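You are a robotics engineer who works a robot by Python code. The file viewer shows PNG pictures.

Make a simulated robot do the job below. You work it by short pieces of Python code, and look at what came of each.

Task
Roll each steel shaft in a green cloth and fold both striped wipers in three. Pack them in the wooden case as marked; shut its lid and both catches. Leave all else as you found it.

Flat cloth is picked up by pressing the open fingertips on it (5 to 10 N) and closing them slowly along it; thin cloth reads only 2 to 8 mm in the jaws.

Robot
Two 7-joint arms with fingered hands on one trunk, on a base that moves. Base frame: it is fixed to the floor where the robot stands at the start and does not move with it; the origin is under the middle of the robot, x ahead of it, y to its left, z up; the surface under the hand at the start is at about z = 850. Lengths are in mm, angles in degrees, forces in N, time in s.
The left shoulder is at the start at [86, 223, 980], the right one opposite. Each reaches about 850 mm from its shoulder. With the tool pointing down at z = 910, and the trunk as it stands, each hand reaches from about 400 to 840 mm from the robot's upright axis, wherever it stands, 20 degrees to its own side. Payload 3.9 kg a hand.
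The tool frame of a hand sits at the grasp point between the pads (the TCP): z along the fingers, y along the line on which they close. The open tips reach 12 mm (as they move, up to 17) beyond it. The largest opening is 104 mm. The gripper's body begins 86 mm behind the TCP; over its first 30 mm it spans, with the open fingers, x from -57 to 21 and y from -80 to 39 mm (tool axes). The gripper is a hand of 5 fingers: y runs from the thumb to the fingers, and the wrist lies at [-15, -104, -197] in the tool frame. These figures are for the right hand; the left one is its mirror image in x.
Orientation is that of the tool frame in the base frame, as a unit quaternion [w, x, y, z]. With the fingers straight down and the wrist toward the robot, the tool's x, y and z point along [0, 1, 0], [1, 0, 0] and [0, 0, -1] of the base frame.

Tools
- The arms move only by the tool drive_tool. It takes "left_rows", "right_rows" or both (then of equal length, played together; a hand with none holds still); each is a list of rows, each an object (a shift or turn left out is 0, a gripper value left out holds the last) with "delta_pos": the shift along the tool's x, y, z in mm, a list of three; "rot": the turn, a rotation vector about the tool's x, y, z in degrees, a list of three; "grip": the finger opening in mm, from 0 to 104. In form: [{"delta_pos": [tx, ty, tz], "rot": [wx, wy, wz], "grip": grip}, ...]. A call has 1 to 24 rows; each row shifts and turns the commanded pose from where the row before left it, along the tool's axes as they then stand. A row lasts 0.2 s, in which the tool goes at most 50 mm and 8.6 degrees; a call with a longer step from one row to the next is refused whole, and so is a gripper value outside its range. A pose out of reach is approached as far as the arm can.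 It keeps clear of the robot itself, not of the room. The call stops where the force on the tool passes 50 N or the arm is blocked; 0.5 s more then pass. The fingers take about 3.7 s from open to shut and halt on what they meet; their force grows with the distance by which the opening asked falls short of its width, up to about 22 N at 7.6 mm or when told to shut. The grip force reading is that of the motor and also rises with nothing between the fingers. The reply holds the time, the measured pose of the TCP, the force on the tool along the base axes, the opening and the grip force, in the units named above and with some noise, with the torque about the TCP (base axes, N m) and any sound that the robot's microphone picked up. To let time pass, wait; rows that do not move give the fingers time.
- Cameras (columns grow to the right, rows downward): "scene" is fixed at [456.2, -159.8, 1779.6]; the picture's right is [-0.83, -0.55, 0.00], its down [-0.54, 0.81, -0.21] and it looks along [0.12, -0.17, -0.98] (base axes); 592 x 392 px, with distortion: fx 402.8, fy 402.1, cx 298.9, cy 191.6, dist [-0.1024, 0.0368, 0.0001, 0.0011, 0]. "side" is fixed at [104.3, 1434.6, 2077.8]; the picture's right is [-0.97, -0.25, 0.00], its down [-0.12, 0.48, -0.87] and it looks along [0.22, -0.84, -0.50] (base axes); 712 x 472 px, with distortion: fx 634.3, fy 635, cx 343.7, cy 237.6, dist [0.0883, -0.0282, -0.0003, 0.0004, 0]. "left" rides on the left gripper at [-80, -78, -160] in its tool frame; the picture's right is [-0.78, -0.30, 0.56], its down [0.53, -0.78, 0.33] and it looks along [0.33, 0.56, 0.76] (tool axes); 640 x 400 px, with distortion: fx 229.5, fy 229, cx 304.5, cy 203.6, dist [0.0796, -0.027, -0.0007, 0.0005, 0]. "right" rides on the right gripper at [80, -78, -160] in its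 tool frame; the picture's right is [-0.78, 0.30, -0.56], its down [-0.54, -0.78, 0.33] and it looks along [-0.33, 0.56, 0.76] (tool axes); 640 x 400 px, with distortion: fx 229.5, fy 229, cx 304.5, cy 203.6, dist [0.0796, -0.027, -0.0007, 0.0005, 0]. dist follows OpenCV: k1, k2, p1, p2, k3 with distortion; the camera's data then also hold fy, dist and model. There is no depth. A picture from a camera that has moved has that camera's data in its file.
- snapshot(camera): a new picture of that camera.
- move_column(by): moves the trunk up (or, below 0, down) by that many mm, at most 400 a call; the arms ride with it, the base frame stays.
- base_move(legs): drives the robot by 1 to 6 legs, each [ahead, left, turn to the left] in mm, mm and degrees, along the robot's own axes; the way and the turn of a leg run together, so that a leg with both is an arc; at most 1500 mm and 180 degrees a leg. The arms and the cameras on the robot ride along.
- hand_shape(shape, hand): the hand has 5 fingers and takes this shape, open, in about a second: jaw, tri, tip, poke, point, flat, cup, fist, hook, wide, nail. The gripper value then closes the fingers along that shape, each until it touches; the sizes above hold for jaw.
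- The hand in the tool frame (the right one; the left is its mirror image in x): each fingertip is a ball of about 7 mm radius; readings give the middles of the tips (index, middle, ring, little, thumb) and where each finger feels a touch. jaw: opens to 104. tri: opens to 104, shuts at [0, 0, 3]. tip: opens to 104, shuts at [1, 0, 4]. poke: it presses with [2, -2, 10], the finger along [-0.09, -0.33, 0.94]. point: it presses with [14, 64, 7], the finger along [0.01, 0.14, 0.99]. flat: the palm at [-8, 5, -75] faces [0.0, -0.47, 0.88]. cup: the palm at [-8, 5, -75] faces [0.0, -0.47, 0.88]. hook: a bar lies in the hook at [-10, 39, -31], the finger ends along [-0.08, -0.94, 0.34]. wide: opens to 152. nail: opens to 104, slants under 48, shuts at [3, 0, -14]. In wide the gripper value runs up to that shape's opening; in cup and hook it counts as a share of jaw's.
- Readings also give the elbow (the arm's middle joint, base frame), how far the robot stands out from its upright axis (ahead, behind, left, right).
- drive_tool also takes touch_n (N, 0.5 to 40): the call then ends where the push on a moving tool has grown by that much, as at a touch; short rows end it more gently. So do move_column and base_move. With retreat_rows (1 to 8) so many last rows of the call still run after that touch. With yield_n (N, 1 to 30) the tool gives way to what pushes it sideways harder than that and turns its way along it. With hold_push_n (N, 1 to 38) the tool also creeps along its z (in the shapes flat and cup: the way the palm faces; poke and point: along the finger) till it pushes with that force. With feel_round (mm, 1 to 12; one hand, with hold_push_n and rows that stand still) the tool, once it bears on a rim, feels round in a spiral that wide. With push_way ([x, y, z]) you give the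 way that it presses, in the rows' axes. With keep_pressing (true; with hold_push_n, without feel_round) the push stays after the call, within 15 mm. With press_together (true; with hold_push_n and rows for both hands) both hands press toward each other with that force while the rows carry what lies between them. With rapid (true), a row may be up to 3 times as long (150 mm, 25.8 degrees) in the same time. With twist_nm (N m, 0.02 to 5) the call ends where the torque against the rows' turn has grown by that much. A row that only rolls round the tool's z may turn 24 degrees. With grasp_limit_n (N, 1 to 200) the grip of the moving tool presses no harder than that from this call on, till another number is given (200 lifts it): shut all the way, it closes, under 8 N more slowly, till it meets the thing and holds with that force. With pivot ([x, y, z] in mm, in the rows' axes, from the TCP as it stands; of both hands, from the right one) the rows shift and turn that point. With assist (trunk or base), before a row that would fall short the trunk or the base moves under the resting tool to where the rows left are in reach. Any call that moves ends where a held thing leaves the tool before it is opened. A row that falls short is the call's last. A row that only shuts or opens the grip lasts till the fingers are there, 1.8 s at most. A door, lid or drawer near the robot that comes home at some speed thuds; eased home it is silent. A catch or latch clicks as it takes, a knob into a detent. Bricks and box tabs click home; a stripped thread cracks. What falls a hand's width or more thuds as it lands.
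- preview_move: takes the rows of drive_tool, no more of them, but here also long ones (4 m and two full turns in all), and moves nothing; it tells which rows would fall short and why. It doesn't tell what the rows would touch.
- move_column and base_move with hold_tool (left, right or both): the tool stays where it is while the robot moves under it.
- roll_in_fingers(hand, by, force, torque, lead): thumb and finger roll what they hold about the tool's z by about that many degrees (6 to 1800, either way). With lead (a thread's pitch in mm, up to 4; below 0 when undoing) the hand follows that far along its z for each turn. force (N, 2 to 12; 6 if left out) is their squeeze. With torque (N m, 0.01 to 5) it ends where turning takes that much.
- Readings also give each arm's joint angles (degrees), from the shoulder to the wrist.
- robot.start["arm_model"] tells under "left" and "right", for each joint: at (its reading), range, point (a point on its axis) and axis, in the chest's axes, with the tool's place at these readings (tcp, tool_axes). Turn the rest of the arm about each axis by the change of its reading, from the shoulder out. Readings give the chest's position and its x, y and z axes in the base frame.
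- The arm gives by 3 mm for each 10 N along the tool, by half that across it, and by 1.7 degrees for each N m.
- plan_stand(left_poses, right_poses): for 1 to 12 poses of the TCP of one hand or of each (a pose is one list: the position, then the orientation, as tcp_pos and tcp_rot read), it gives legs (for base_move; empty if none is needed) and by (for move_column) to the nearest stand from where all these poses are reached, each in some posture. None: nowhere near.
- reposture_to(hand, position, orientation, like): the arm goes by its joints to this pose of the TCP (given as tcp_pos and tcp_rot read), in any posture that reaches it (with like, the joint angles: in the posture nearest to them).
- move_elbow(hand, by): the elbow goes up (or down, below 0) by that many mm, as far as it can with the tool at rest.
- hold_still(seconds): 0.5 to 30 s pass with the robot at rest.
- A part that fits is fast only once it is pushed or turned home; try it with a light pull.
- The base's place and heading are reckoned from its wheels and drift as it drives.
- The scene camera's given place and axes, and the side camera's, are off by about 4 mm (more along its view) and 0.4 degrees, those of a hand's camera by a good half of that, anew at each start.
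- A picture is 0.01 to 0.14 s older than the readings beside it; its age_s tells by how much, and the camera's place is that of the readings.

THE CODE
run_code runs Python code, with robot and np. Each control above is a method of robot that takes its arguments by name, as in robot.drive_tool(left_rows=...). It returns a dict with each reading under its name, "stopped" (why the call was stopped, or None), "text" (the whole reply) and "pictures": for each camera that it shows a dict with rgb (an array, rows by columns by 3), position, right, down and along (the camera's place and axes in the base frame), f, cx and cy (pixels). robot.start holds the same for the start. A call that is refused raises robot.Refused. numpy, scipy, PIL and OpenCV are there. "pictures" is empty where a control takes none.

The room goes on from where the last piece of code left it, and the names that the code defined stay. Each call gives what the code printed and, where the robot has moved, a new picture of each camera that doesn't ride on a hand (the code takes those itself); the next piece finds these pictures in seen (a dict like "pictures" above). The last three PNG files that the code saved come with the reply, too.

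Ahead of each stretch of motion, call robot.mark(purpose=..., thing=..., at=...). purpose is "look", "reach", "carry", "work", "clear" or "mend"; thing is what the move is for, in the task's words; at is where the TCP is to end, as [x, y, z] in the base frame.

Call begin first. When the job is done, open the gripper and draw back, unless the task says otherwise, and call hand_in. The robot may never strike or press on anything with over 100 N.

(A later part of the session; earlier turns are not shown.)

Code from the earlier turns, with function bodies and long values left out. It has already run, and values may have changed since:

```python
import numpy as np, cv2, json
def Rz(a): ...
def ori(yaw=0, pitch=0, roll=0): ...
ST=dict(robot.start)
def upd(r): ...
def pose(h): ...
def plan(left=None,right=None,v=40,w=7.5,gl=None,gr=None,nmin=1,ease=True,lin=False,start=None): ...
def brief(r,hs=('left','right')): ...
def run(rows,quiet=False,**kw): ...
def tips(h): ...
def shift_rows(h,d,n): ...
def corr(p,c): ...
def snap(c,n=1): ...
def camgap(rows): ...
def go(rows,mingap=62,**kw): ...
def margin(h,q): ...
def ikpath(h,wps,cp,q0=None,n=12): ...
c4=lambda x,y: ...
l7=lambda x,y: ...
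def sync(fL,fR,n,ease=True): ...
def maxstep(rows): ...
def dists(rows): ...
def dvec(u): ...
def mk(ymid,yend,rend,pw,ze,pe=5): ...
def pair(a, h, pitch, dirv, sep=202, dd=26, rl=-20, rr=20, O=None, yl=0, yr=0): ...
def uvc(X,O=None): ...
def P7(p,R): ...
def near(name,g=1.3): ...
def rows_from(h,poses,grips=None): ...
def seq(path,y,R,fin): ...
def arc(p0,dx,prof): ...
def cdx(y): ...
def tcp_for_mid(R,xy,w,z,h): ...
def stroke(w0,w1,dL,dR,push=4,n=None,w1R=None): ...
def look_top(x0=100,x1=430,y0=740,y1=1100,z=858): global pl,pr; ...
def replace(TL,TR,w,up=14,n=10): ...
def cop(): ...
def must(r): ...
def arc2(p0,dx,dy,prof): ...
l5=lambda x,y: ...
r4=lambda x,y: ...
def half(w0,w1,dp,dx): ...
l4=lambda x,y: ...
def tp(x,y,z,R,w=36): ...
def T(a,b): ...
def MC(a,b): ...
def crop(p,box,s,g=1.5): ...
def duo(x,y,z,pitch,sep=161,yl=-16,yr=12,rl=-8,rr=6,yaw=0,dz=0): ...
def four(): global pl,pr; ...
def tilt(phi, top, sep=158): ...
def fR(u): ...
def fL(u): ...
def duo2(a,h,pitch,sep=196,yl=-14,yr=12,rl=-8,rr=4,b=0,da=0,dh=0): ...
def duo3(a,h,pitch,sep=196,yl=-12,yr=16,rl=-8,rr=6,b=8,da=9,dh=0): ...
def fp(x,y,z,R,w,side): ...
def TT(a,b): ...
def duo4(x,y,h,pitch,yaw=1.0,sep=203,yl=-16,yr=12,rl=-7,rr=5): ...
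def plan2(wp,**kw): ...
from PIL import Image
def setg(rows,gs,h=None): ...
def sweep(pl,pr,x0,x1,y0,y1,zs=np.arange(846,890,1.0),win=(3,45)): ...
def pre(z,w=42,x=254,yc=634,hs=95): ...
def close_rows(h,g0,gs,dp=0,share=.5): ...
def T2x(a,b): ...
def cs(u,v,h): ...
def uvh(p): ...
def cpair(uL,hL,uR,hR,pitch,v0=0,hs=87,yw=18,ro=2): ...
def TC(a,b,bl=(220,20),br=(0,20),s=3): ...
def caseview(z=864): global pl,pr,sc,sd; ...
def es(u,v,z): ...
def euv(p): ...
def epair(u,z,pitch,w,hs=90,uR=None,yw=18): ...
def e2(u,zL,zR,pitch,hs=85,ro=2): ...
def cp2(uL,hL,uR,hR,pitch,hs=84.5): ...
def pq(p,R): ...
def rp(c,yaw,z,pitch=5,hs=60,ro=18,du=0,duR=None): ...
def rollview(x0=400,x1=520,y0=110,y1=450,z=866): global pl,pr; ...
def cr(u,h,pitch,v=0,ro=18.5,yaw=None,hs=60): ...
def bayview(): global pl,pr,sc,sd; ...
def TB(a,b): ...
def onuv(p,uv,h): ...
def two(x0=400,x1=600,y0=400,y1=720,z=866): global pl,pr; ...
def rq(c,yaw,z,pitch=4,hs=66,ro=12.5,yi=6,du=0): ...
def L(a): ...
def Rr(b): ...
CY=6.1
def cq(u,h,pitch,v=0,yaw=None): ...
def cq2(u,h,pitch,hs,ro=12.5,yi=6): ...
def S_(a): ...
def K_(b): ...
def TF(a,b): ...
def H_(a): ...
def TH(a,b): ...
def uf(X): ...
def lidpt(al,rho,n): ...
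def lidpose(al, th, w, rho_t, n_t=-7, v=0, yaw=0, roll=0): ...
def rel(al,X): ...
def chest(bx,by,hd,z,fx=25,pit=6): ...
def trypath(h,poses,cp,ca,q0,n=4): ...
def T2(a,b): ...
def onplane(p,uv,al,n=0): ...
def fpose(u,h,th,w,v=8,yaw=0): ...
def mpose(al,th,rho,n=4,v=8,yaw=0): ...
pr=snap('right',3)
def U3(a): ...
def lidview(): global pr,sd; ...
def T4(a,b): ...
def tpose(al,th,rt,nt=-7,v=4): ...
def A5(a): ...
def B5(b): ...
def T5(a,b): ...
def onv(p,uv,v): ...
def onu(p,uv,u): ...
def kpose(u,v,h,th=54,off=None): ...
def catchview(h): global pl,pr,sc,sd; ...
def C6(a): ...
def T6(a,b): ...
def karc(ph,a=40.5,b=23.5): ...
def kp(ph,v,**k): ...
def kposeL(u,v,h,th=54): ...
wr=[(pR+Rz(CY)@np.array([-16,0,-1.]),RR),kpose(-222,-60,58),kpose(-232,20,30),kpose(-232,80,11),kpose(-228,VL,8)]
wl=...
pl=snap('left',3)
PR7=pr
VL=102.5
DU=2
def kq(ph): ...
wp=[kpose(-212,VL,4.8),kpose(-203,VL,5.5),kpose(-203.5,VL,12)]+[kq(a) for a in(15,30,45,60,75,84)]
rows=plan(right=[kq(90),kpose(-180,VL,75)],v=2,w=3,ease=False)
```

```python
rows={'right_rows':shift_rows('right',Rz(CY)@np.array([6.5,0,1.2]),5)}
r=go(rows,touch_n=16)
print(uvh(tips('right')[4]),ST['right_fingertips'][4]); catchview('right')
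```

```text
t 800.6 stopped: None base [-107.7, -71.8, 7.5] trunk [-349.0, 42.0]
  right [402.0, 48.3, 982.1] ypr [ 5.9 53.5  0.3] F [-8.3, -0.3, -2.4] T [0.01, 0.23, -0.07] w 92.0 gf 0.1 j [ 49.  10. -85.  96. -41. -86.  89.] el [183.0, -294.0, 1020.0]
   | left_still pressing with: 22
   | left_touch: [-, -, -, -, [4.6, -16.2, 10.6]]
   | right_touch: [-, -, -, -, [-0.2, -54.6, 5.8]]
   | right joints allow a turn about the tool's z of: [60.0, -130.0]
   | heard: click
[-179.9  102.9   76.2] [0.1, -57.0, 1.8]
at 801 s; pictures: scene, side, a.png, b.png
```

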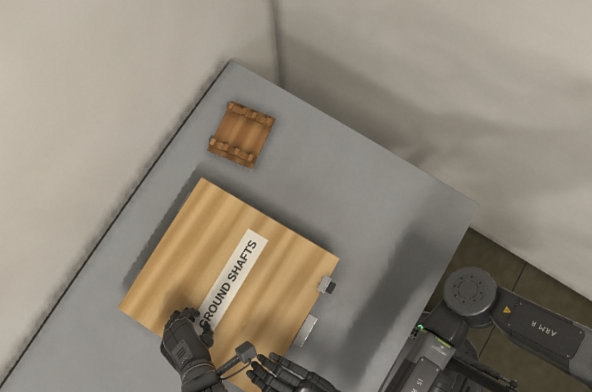

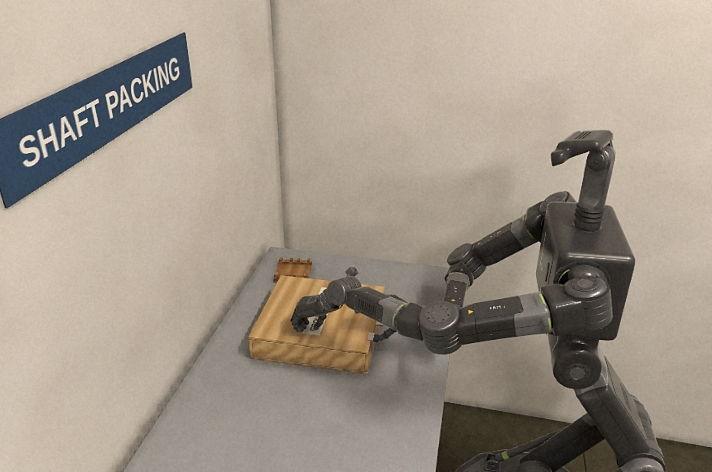

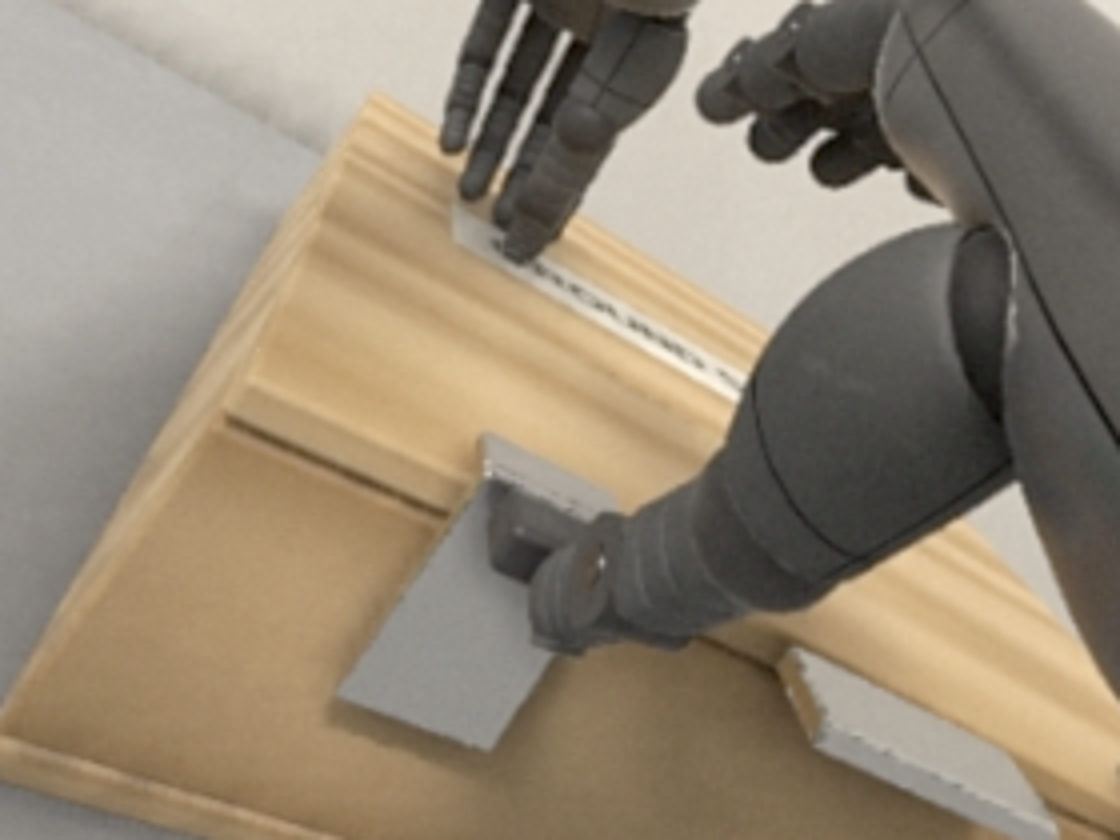

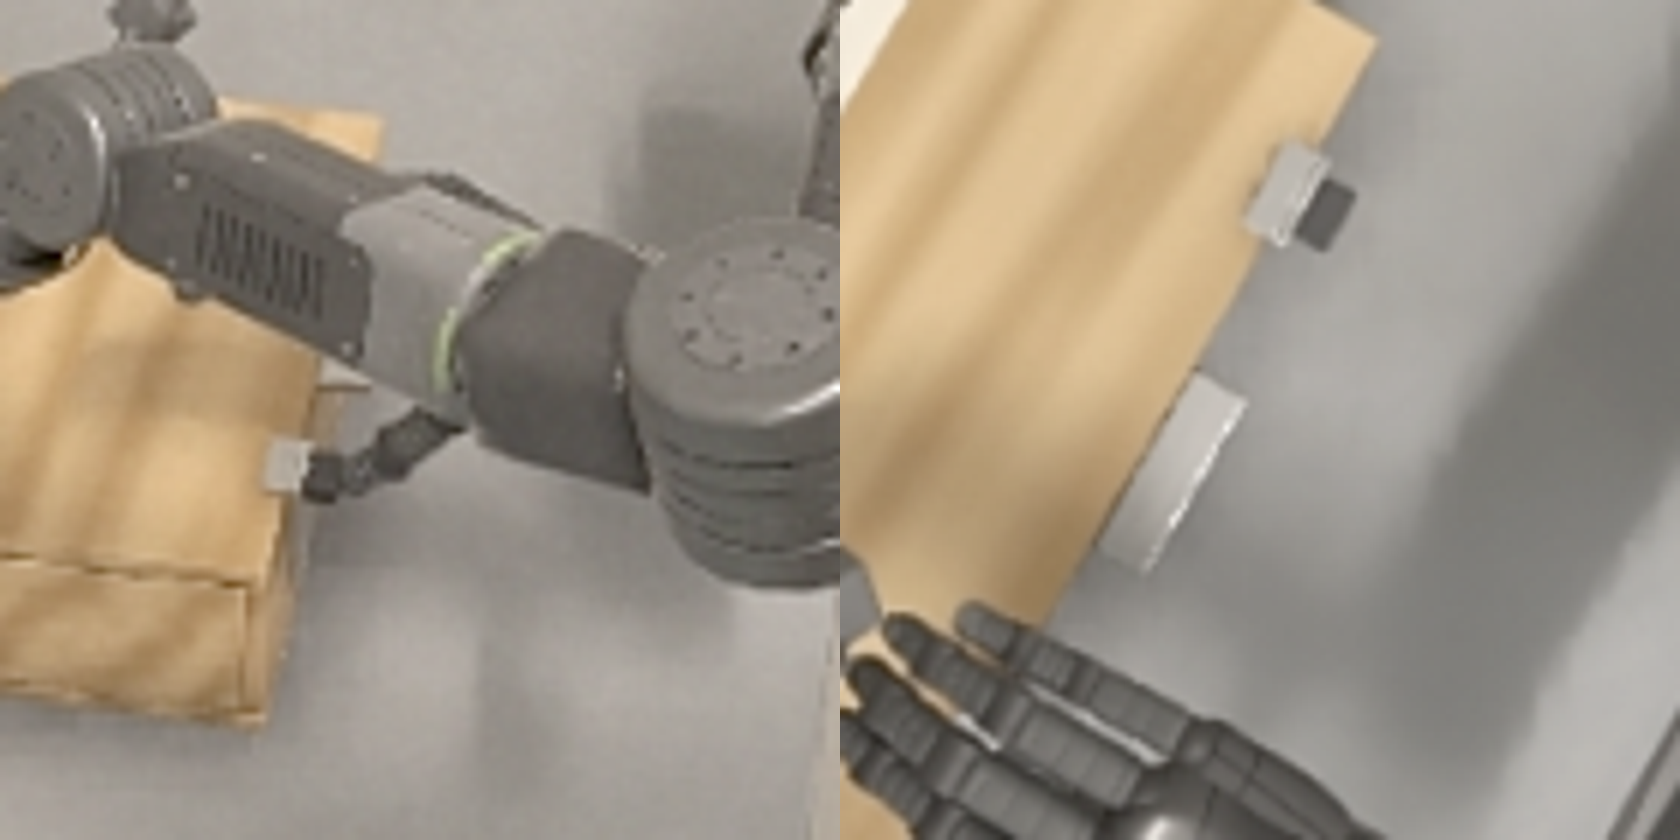

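```python
pR,RR=pose('right'); pL,RL=pose('left')
wr=[(pR+Rz(CY)@np.array([-22,0,2.]),RR),(cs(-205,20,150),ori(CY+2,50,3)),(cs(-225,-170,215),ori(CY+4,40,8))]
wl=[(pL+[0,0,28],RL),(cs(-35,160,180),ori(-4,9,-10)),(cs(-160,275,240),ori(0,16,-10))]
rows=plan(right=wr,left=wl,v=32,w=5,gl=90,gr=100)
print(len(rows['right_rows']),camgap(rows))
robot.mark(purpose='clear',thing='wooden case',at=[float(x) for x in wr[-1][0]])
r=go(rows)
r=upd(robot.hold_still(seconds=1.0)); brief(r)
pl=snap('left',3); pr=snap('right',3); sd=snap('side',6); sc=snap('scene',6)
Image.fromarray(crop(pl,(240,100,640,400),3,1.0)).save('a.png'); Image.fromarray(crop(pr,(0,100,400,400),3,1.0)).save('b.png')
Image.fromarray(np.hstack([crop(sd,(330,270,450,390),7,1.1),crop(sc,(250,252,390,392),6,1.1)])).save('c.png')
```

```text
12 [302, 318, 307, 293, 282, 278, 284, 299, 322, 353, 377, 388]
t 804.2 stopped: None base [-107.7, -71.9, 7.5] trunk [-349.0, 42.0]
  left [372.9, 217.8, 1085.6] ypr [ 0.2 15.4 -9.9] F [0.2, -0.3, -0.2] T [0.03, 0.02, 0.05] w 91.5 gf 0.0 j [  79.   65.  -75.  117. -126.   53. -125.] el [-12.0, 458.0, 1211.0]
  right [357.8, -231.3, 1072.1] ypr [ 9.7 40.4  8.2] F [-0.2, 0.4, -0.6] T [0.02, -0.11, -0.07] w 97.5 gf 0.1 j [ 55.  76. -74. 142.  -8. -57.  94.] el [59.0, -591.0, 1184.0]
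   | left joints allow a turn about the tool's z of: [20.0, -320.0]
   | right joints allow a turn about the tool's z of: [10.0, -40.0]
t 805.2 stopped: None base [-107.7, -71.8, 7.5] trunk [-349.0, 42.0]
  left [372.9, 217.7, 1085.6] ypr [ 0.2 15.4 -9.9] F [0.3, -0.5, -0.1] T [0.06, 0.03, 0.07] w 91.5 gf 0.1 j [  79.   65.  -75.  117. -126.   53. -125.] el [-12.0, 458.0, 1211.0]
  right [357.8, -231.2, 1072.1] ypr [ 9.7 40.4  8.2] F [-0.2, 0.5, -0.3] T [0.0, -0.08, -0.1] w 97.5 gf 0.2 j [ 55.  76. -74. 142.  -8. -57.  94.] el [59.0, -591.0, 1184.0]
   | left_mean force: [0.21, -0.35, -0.19]
   | right_mean force: [-0.18, 0.35, -0.48]
at 805 s; pictures: scene, side, a.png, b.png, c.png
```

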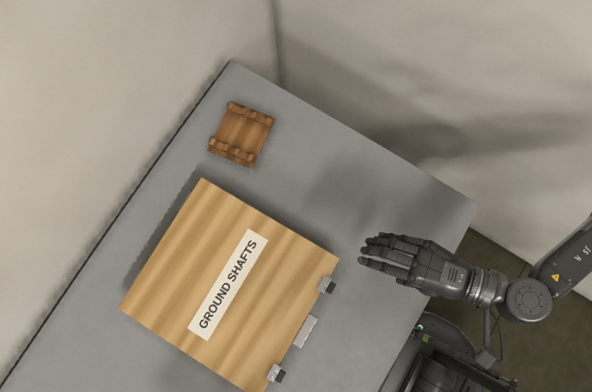

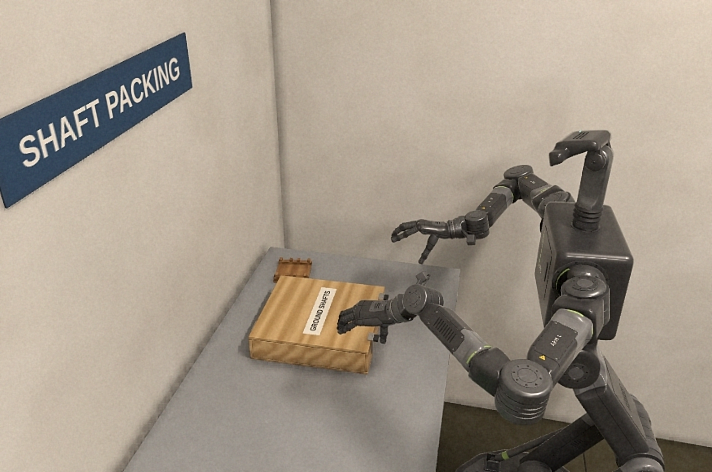

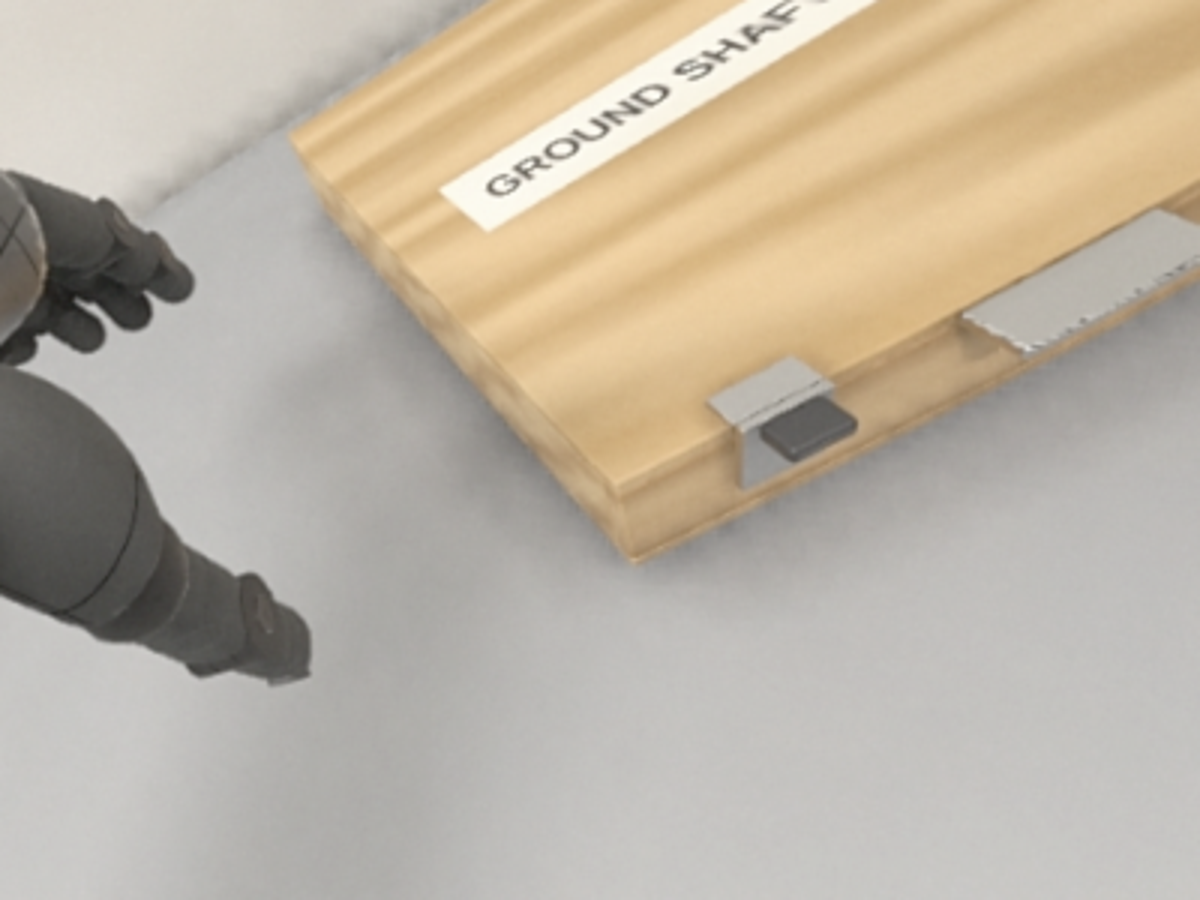

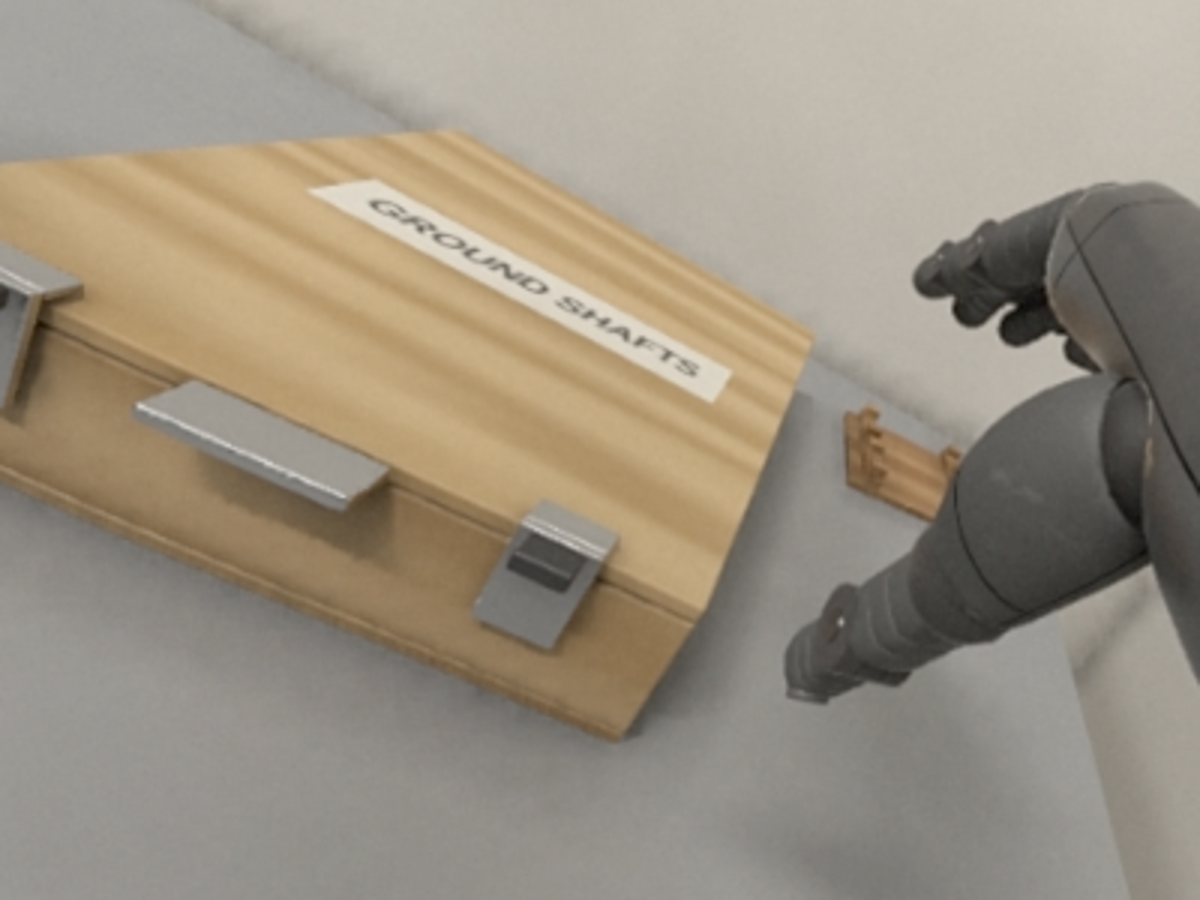

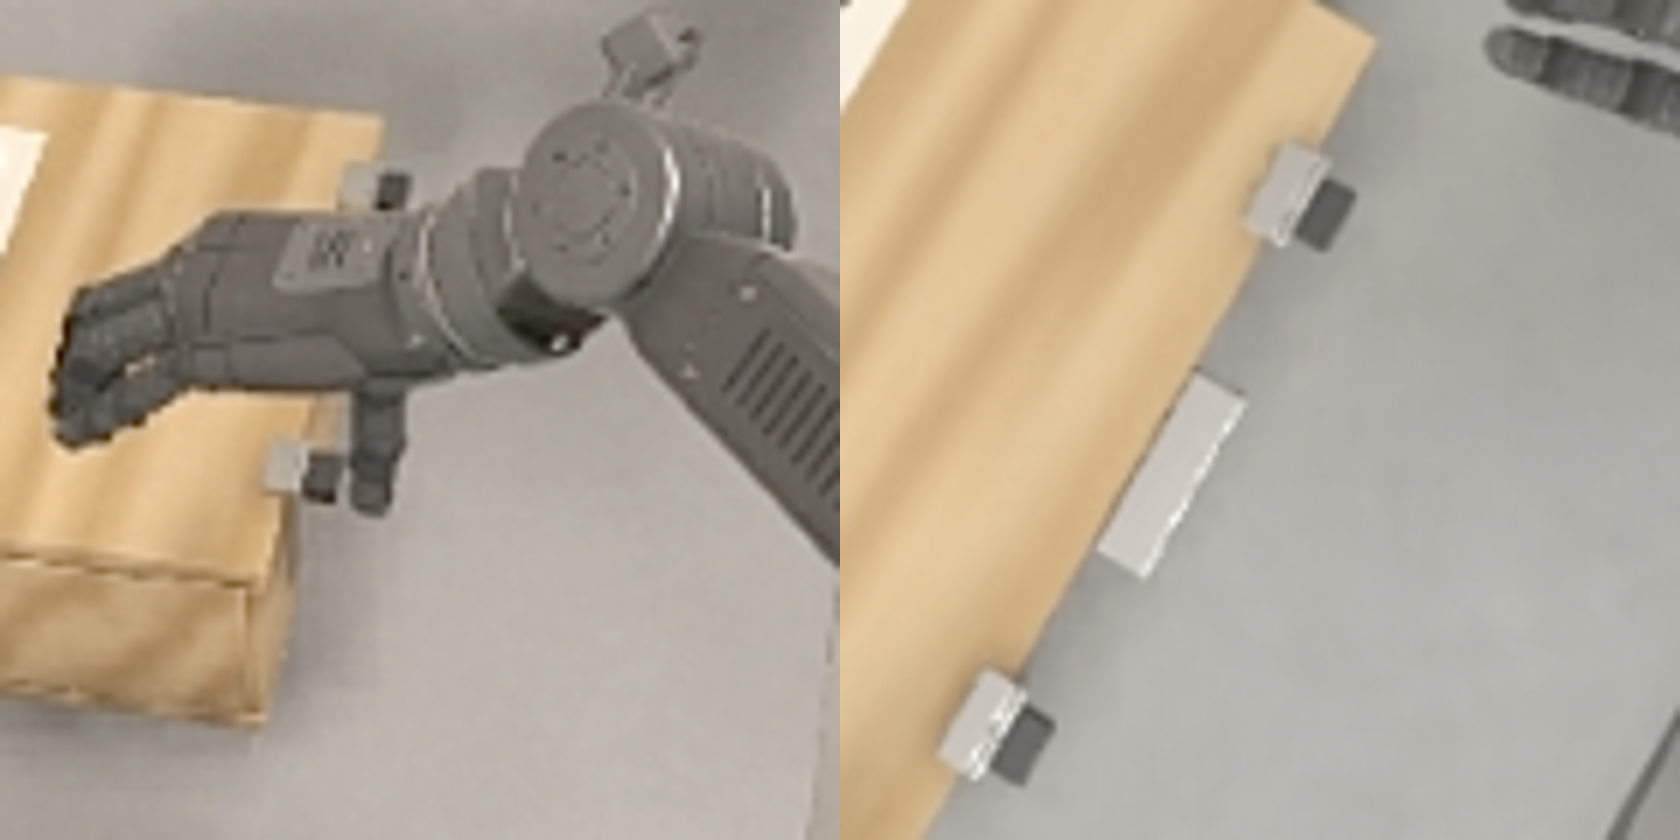

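```python
s0=robot.start['pictures']
a=np.hstack([np.asarray(s0['scene']['rgb']),np.asarray(sc['rgb']).astype(np.uint8)]).astype(np.uint8)
b=np.hstack([np.asarray(s0['side']['rgb']),np.asarray(sd['rgb']).astype(np.uint8)]).astype(np.uint8)
Image.fromarray(a).save('a.png'); Image.fromarray(b).save('b.png')
```

```text
at 805 s; pictures: a.png, b.png
```

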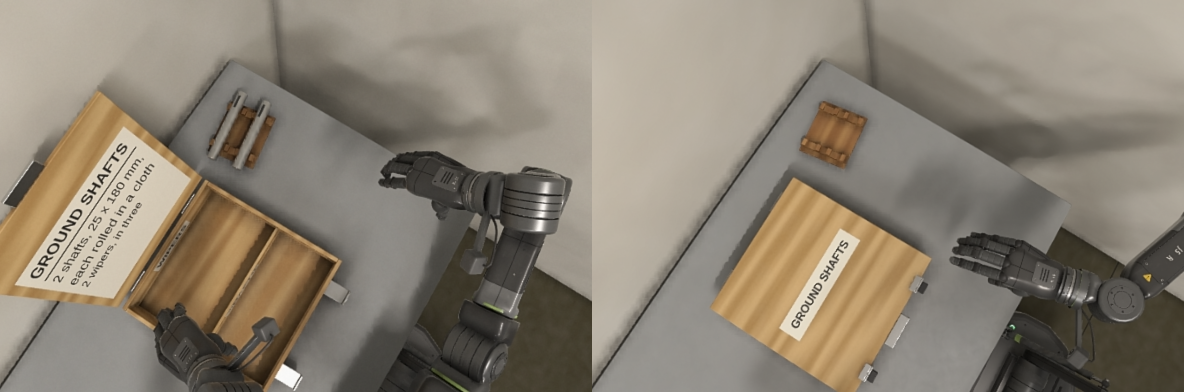

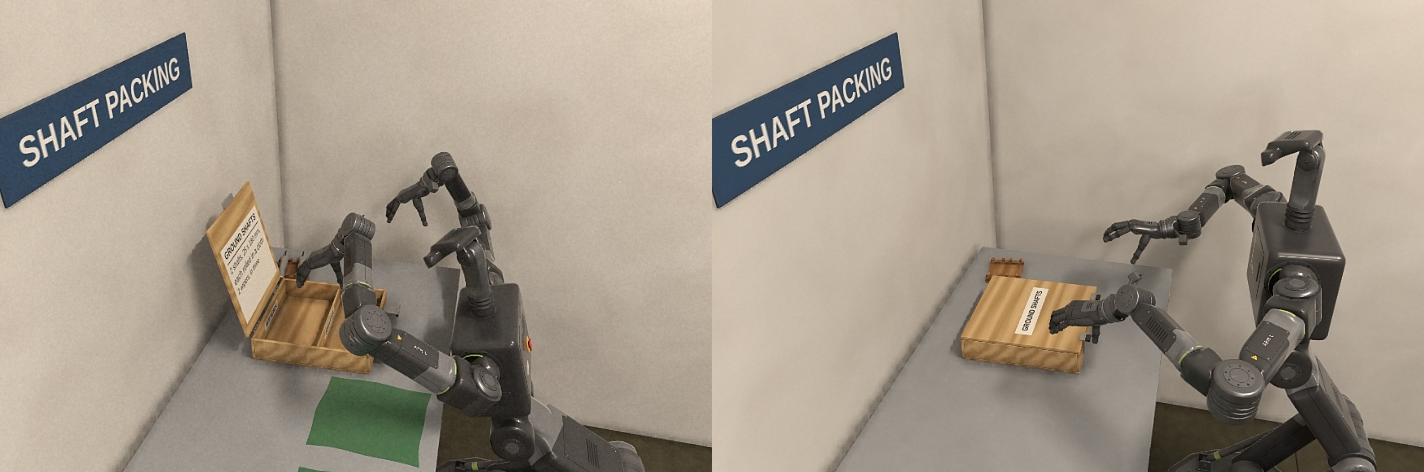

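Request:
hand_in()

```text
Handed in.
```

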